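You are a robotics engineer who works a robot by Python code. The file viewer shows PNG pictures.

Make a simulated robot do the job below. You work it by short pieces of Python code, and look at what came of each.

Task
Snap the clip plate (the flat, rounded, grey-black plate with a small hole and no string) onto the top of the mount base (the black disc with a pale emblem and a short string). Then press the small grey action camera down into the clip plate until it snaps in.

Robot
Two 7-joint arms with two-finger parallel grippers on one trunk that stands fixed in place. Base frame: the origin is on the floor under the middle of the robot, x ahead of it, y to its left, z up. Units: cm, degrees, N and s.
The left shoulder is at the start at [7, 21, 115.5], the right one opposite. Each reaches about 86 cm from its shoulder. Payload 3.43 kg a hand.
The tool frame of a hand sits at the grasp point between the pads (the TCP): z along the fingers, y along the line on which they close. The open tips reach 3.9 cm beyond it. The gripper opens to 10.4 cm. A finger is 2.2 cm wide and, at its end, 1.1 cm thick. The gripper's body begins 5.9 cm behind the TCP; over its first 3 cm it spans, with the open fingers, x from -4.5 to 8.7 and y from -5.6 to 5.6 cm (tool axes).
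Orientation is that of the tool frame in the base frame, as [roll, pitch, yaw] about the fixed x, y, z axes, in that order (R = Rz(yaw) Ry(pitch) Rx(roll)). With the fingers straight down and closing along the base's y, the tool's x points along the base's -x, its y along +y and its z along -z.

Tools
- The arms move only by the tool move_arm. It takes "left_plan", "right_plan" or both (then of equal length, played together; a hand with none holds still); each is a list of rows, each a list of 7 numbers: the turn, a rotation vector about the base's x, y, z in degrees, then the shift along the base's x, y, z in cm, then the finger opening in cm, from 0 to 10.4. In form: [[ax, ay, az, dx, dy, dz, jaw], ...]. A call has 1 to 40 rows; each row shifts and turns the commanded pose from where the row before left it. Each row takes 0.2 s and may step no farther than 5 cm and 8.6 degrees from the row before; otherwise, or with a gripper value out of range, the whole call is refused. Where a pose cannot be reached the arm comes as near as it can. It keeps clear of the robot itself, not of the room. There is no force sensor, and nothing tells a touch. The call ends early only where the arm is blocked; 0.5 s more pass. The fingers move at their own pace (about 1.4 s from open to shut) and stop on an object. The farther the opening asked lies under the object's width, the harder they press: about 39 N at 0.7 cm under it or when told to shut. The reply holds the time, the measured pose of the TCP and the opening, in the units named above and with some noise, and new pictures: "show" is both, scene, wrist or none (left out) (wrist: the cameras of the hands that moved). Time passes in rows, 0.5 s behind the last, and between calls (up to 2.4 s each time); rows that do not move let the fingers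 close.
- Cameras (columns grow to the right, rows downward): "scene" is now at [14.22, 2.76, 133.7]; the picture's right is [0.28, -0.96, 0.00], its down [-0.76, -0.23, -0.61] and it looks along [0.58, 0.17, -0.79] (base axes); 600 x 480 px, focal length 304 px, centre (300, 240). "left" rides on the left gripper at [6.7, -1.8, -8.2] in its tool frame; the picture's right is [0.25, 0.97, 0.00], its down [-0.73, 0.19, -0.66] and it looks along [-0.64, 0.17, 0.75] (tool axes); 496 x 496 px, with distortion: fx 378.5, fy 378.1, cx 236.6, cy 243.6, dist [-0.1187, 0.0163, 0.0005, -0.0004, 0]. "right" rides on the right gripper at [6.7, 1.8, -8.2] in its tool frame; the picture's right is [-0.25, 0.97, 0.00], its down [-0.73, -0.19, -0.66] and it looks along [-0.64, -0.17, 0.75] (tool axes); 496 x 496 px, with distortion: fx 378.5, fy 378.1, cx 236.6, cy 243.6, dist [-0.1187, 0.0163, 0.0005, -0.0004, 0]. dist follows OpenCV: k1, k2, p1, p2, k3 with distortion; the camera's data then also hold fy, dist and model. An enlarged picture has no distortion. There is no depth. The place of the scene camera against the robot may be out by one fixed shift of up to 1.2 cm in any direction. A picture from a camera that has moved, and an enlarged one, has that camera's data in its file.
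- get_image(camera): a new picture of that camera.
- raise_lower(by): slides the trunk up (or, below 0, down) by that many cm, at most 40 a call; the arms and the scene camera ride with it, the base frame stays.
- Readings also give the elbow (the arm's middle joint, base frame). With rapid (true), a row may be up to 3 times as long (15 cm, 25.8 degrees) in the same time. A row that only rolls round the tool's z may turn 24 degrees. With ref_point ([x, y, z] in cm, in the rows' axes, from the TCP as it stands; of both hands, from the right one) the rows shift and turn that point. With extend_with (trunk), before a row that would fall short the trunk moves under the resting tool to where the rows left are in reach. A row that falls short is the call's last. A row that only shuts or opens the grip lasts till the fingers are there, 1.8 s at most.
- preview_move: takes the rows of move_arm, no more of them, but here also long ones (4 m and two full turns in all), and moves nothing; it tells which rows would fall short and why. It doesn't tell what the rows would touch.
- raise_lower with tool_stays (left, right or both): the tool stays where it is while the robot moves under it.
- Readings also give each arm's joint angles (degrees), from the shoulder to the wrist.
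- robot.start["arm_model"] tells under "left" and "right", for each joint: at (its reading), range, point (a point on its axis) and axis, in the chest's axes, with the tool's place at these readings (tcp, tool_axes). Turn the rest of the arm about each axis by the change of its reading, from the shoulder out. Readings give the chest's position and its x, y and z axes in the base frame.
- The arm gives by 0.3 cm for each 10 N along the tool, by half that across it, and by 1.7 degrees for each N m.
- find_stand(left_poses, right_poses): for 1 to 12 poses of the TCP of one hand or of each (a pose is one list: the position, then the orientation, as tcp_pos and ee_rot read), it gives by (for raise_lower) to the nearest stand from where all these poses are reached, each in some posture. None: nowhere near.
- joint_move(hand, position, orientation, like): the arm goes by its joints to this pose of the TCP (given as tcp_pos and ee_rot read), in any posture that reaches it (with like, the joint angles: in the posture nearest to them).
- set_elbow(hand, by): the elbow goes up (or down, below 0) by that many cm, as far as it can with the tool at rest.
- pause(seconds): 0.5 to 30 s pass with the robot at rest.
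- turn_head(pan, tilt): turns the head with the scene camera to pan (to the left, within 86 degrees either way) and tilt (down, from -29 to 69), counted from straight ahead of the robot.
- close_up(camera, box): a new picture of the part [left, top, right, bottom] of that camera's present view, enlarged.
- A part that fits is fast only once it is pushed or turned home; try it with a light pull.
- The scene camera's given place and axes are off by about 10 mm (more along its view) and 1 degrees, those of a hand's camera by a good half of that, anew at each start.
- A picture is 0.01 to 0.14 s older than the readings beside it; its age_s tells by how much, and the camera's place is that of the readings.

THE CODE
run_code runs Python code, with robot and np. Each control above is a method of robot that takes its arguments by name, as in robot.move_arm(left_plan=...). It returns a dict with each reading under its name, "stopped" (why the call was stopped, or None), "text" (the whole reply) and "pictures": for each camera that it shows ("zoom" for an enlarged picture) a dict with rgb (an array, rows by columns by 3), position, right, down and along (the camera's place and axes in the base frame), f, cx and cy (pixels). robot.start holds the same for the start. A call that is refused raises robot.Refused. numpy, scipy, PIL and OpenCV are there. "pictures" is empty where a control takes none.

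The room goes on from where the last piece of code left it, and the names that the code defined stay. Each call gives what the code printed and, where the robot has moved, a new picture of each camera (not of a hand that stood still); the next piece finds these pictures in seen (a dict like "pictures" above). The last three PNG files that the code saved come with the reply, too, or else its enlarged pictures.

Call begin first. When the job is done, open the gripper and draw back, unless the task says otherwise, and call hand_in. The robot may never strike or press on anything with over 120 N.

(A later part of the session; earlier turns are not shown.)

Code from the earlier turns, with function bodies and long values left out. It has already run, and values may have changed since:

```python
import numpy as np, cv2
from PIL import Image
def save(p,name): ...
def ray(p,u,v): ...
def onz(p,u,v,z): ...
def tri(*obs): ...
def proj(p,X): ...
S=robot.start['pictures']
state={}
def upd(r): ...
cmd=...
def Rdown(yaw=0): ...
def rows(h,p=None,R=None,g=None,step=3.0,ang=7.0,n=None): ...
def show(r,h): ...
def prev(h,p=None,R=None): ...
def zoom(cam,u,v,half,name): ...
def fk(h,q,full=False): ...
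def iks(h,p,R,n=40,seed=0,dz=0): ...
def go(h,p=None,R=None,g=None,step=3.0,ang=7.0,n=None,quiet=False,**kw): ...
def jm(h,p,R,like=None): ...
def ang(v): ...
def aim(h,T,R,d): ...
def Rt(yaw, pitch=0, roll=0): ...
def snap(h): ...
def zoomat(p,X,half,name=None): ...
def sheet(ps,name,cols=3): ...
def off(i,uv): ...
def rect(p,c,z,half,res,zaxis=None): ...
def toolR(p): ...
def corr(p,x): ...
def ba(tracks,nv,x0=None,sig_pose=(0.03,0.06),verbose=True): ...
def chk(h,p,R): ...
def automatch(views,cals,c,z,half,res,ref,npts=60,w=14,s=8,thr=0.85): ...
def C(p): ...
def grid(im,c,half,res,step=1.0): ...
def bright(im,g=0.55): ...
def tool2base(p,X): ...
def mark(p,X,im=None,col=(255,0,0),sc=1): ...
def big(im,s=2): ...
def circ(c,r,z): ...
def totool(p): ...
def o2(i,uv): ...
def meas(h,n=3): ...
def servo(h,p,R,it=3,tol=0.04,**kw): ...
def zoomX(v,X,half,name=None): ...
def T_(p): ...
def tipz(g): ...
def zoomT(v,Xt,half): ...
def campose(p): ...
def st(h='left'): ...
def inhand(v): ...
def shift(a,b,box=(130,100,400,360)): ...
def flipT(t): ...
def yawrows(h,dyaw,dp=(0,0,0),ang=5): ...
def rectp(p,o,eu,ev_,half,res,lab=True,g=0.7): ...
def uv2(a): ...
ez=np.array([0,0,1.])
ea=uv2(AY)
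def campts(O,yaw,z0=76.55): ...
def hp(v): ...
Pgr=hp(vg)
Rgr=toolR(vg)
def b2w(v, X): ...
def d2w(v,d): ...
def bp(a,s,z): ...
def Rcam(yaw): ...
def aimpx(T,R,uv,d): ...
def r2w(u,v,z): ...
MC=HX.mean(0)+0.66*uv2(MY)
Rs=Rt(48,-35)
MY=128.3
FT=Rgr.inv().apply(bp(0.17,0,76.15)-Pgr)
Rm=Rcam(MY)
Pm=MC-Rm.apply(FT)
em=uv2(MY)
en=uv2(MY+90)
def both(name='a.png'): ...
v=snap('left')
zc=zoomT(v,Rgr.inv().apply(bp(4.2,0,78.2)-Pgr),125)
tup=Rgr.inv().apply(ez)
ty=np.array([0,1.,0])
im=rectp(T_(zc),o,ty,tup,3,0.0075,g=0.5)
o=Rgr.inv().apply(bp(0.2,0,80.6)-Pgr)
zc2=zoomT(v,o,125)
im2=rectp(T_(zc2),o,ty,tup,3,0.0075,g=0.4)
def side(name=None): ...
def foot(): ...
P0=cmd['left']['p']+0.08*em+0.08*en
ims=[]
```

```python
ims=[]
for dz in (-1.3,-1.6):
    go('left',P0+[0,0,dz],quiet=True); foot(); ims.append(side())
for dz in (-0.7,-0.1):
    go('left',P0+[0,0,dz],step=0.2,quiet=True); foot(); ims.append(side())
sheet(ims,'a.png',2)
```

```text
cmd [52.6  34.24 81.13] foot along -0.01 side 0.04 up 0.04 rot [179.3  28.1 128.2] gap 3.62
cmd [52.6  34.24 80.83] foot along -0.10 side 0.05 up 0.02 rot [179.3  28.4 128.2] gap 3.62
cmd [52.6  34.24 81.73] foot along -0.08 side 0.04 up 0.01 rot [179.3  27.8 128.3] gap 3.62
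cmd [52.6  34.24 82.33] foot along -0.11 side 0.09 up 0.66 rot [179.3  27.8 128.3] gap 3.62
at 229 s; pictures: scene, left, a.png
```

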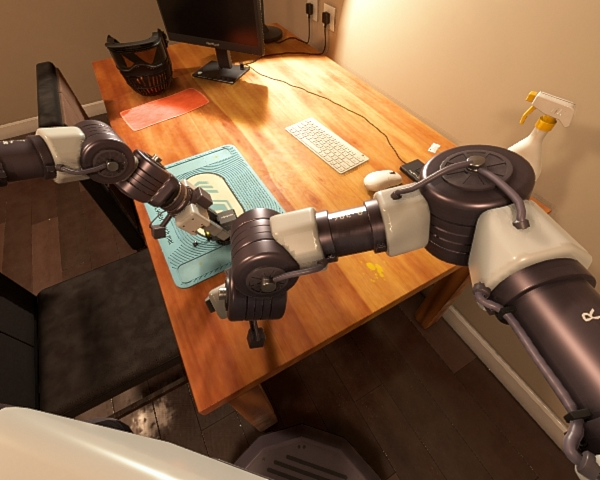

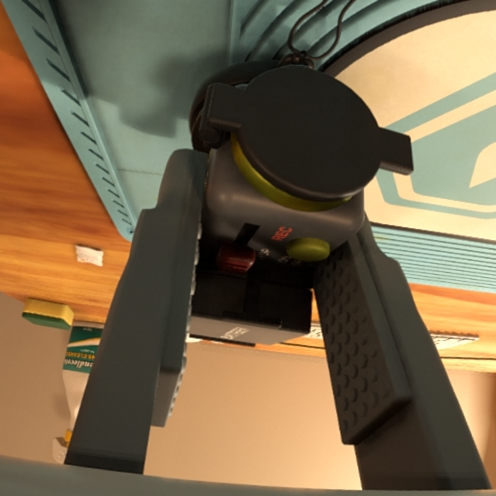

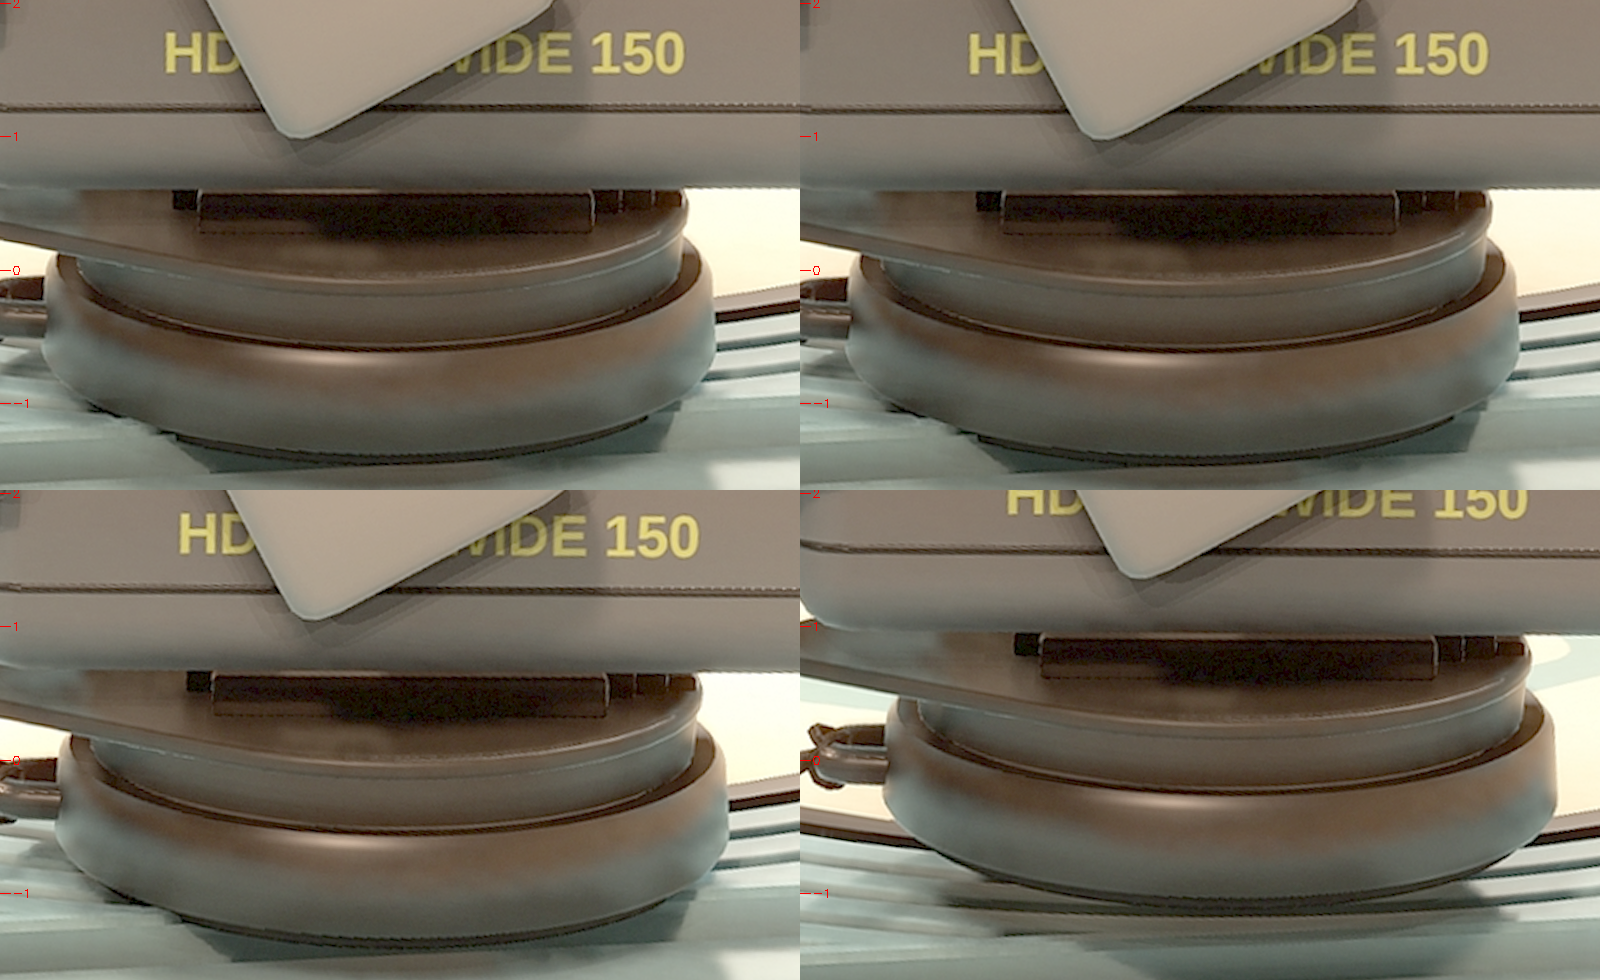

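```python
go('left',P0+[0,0,-0.82],step=0.15,quiet=True); foot()
go('left',g=4.6,quiet=True); go('left',g=6.2,quiet=True); foot(); a=side()
tzm=Rm.apply([0,0,1])
go('left',cmd['left']['p']-tzm*3+[0,0,0.5],step=0.6,quiet=True)
go('left',cmd['left']['p']-tzm*5+[0,0,3],step=1.5,quiet=True)
go('left',g=10.4)
robot.pause(seconds=2)
vr=snap('right'); zr=zoomX(vr,MC+[0,0,2.2],80); Image.fromarray(big(bright(zr['rgb'],0.55)[::-1,::-1])).save('a.png')
v=snap('left'); zl=zoomX(v,MC+[0,0,2.2],110); Image.fromarray(big(bright(zl['rgb'],0.6)[::-1,::-1])).save('b.png')
```

```text
cmd [52.6  34.24 81.61] foot along -0.12 side 0.13 up 0.10 rot [179.3  28.2 128.2] gap 3.62
cmd [52.6  34.24 81.61] foot along -0.17 side 0.03 up -0.06 rot [179.6  28.2 128.4] gap 6.25
left pos [50.08, 37.01, 92.14] rot [179.5, 28.0, 128.4] gap 10.39 J [95.1, 73.1, -99.7, 103.2, -58.4, 9.6, 70.8] stopped None
at 240 s; pictures: scene, left, a.png, b.png
```

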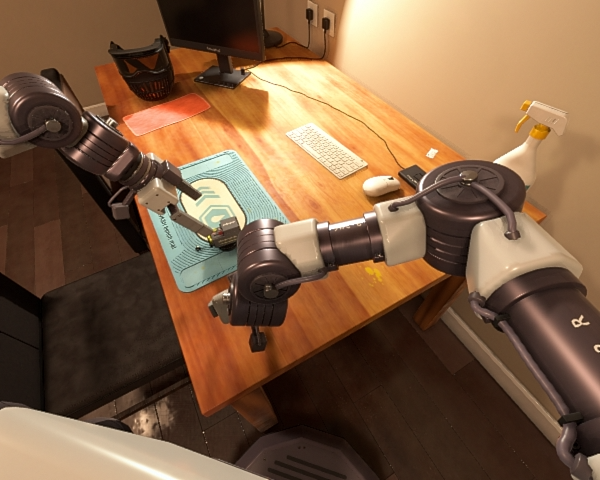

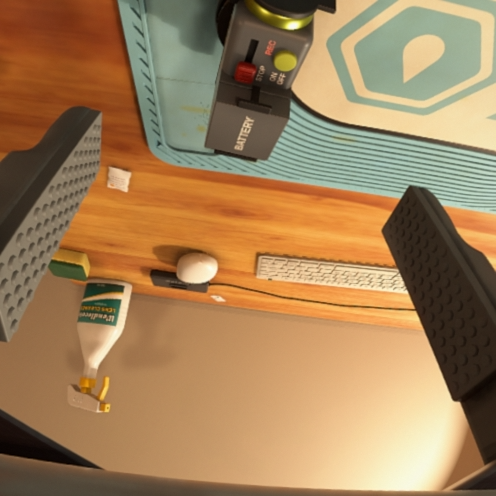

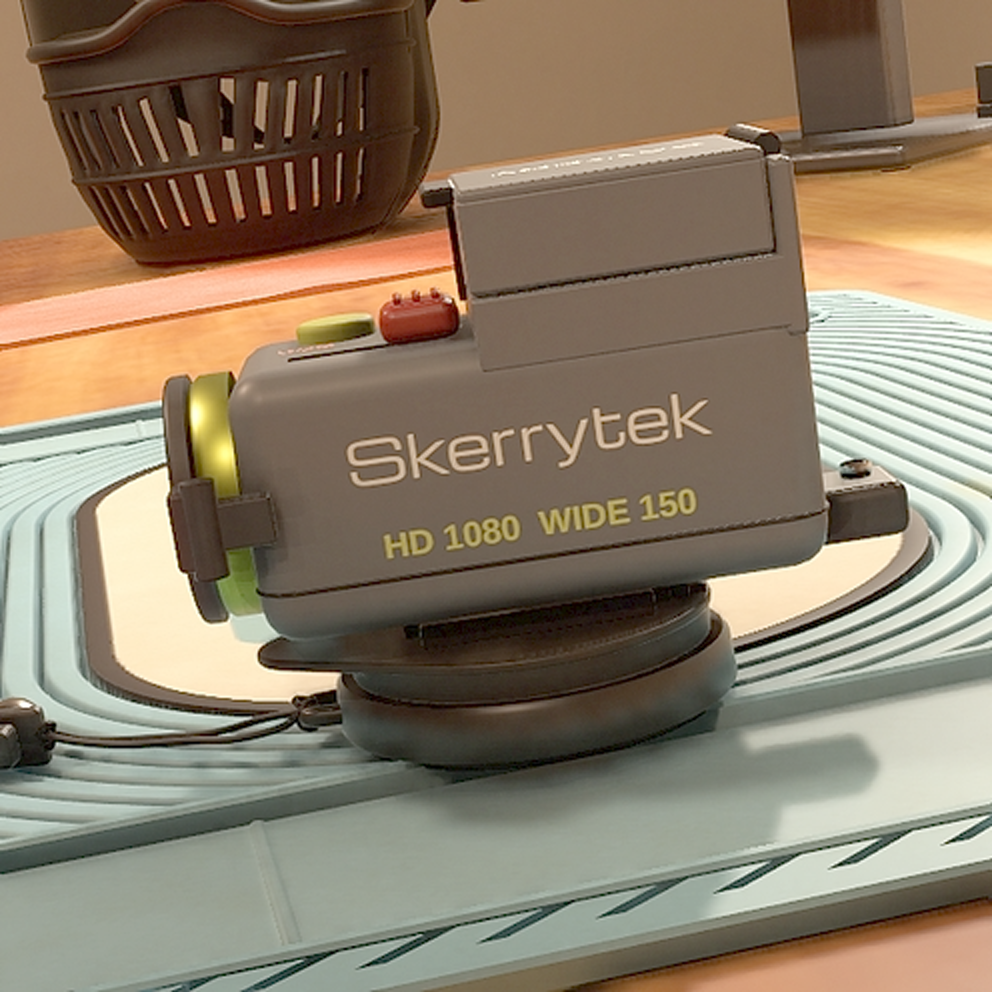

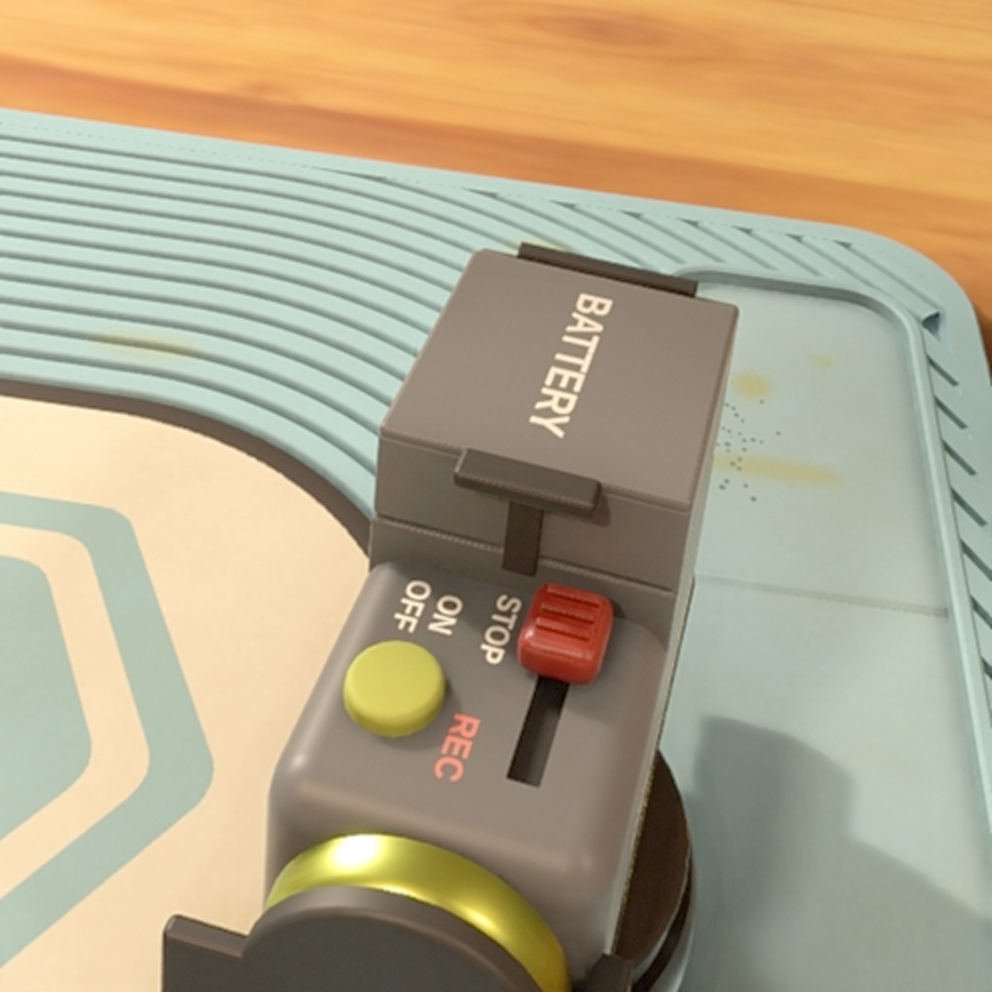

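```python
print(chk('right',[38,5,96],Rs))
go('right',[38,8,95],Rs,step=2)
print(chk('right',[38,-22,102],Rt(40,-10)))
go('right',[38,-22,102],Rt(40,-10))
print(chk('left',[46,34,106],Rt(-40,0)))
r=go('left',[46,34,106],Rt(-40,0))
print(r['chest position'],r['chest axes'])
p=robot.get_image(camera='scene')['pictures']['scene']; print(p['position'],S['scene']['position'])
sheet([S['scene'],p],'a.png',2)
u,w=proj(p,MC+[0,0,2])[0]
z=robot.close_up(camera='scene',box=[int(u-40),int(w-32),int(u+40),int(w+32)])['pictures']['zoom']; Image.fromarray(bright(z['rgb'],0.7)).save('b.png')
```

```text
every row is in reach
right pos [37.97, 7.96, 95.15] rot [179.8, 35.1, -132.3] gap 10.39 J [101.6, 2.7, -99.3, 134.9, -71.3, -32.9, 172.4] stopped None
every row is in reach
right pos [37.86, -21.97, 101.93] rot [180.0, 9.8, -140.2] gap 10.39 J [142.9, 45.5, -131.5, 141.0, -56.4, 14.4, 139.9] stopped None
every row is in reach
left pos [45.91, 33.92, 105.86] rot [179.9, -0.3, 139.9] gap 10.39 J [136.3, 48.8, -124.9, 106.7, -84.6, 27.9, 99.9] stopped None
[0.32, 0.01, 116.2] [[1.0, 0.0002, -0.0034], [-0.0002, 1.0, -0.0009], [0.0034, 0.0009, 1.0]]
[ 14.2    2.71 134.37] [ 14.22   2.76 133.7 ]
at 248 s; pictures: scene, right, left, a.png, b.png
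```

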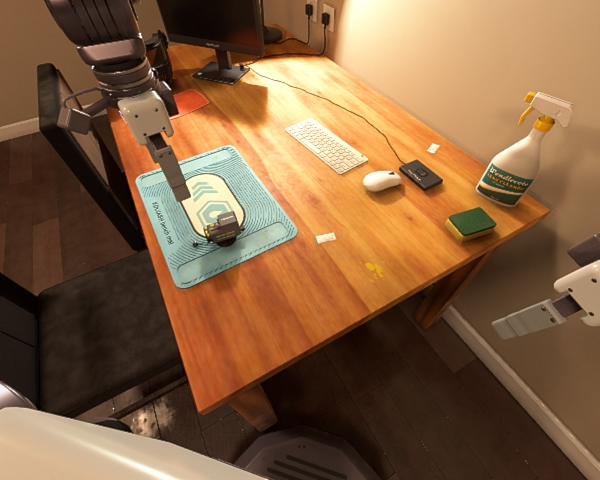

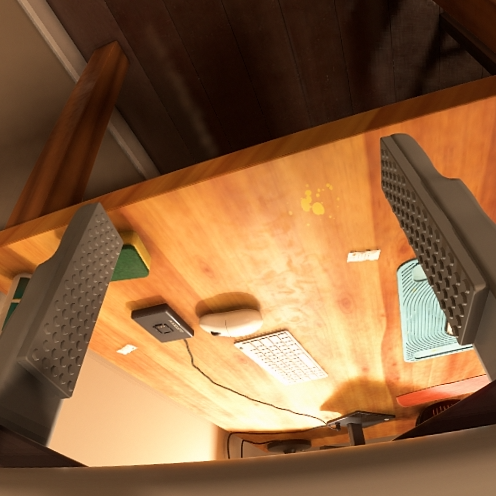

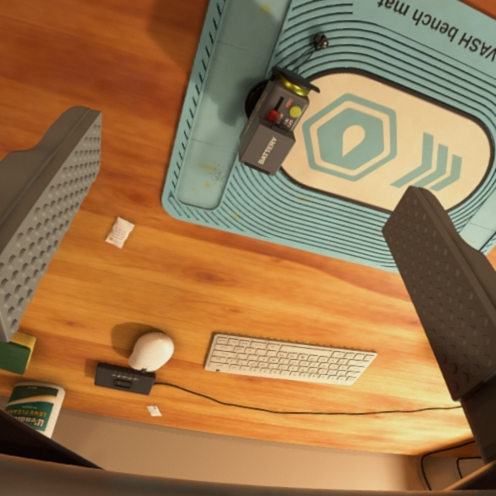

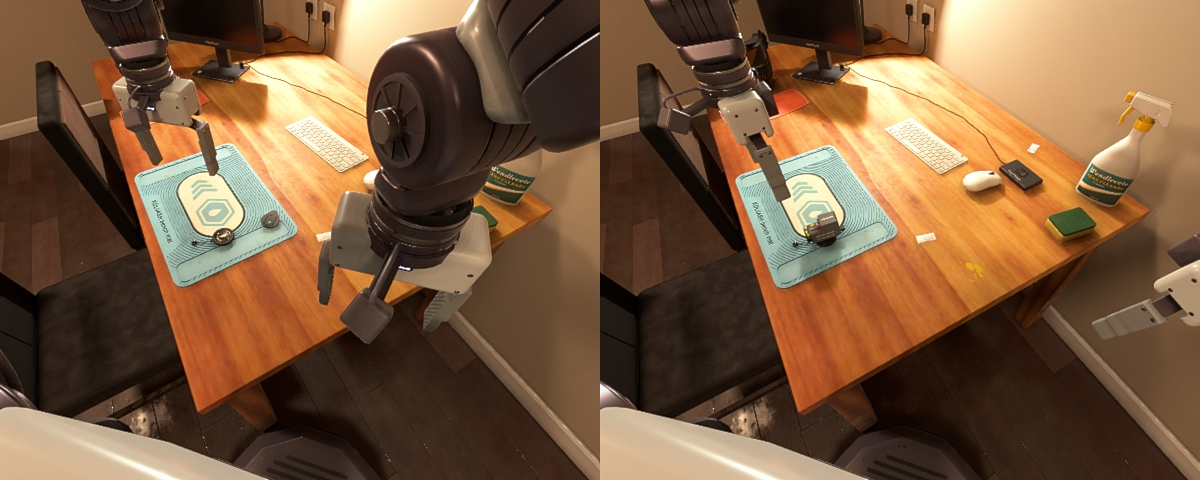

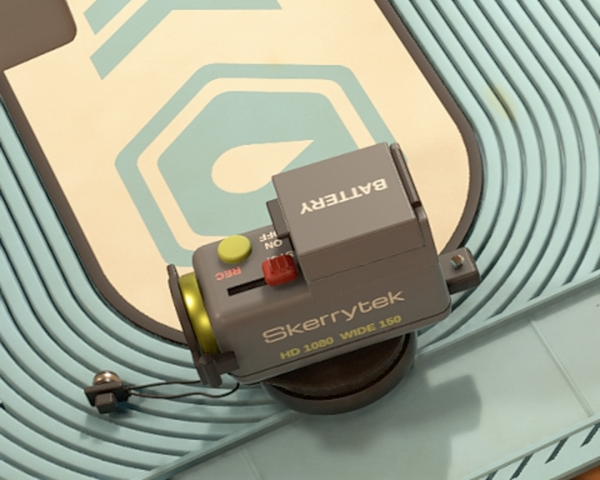

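Request:
hand_in()

```text
Handed in.
```

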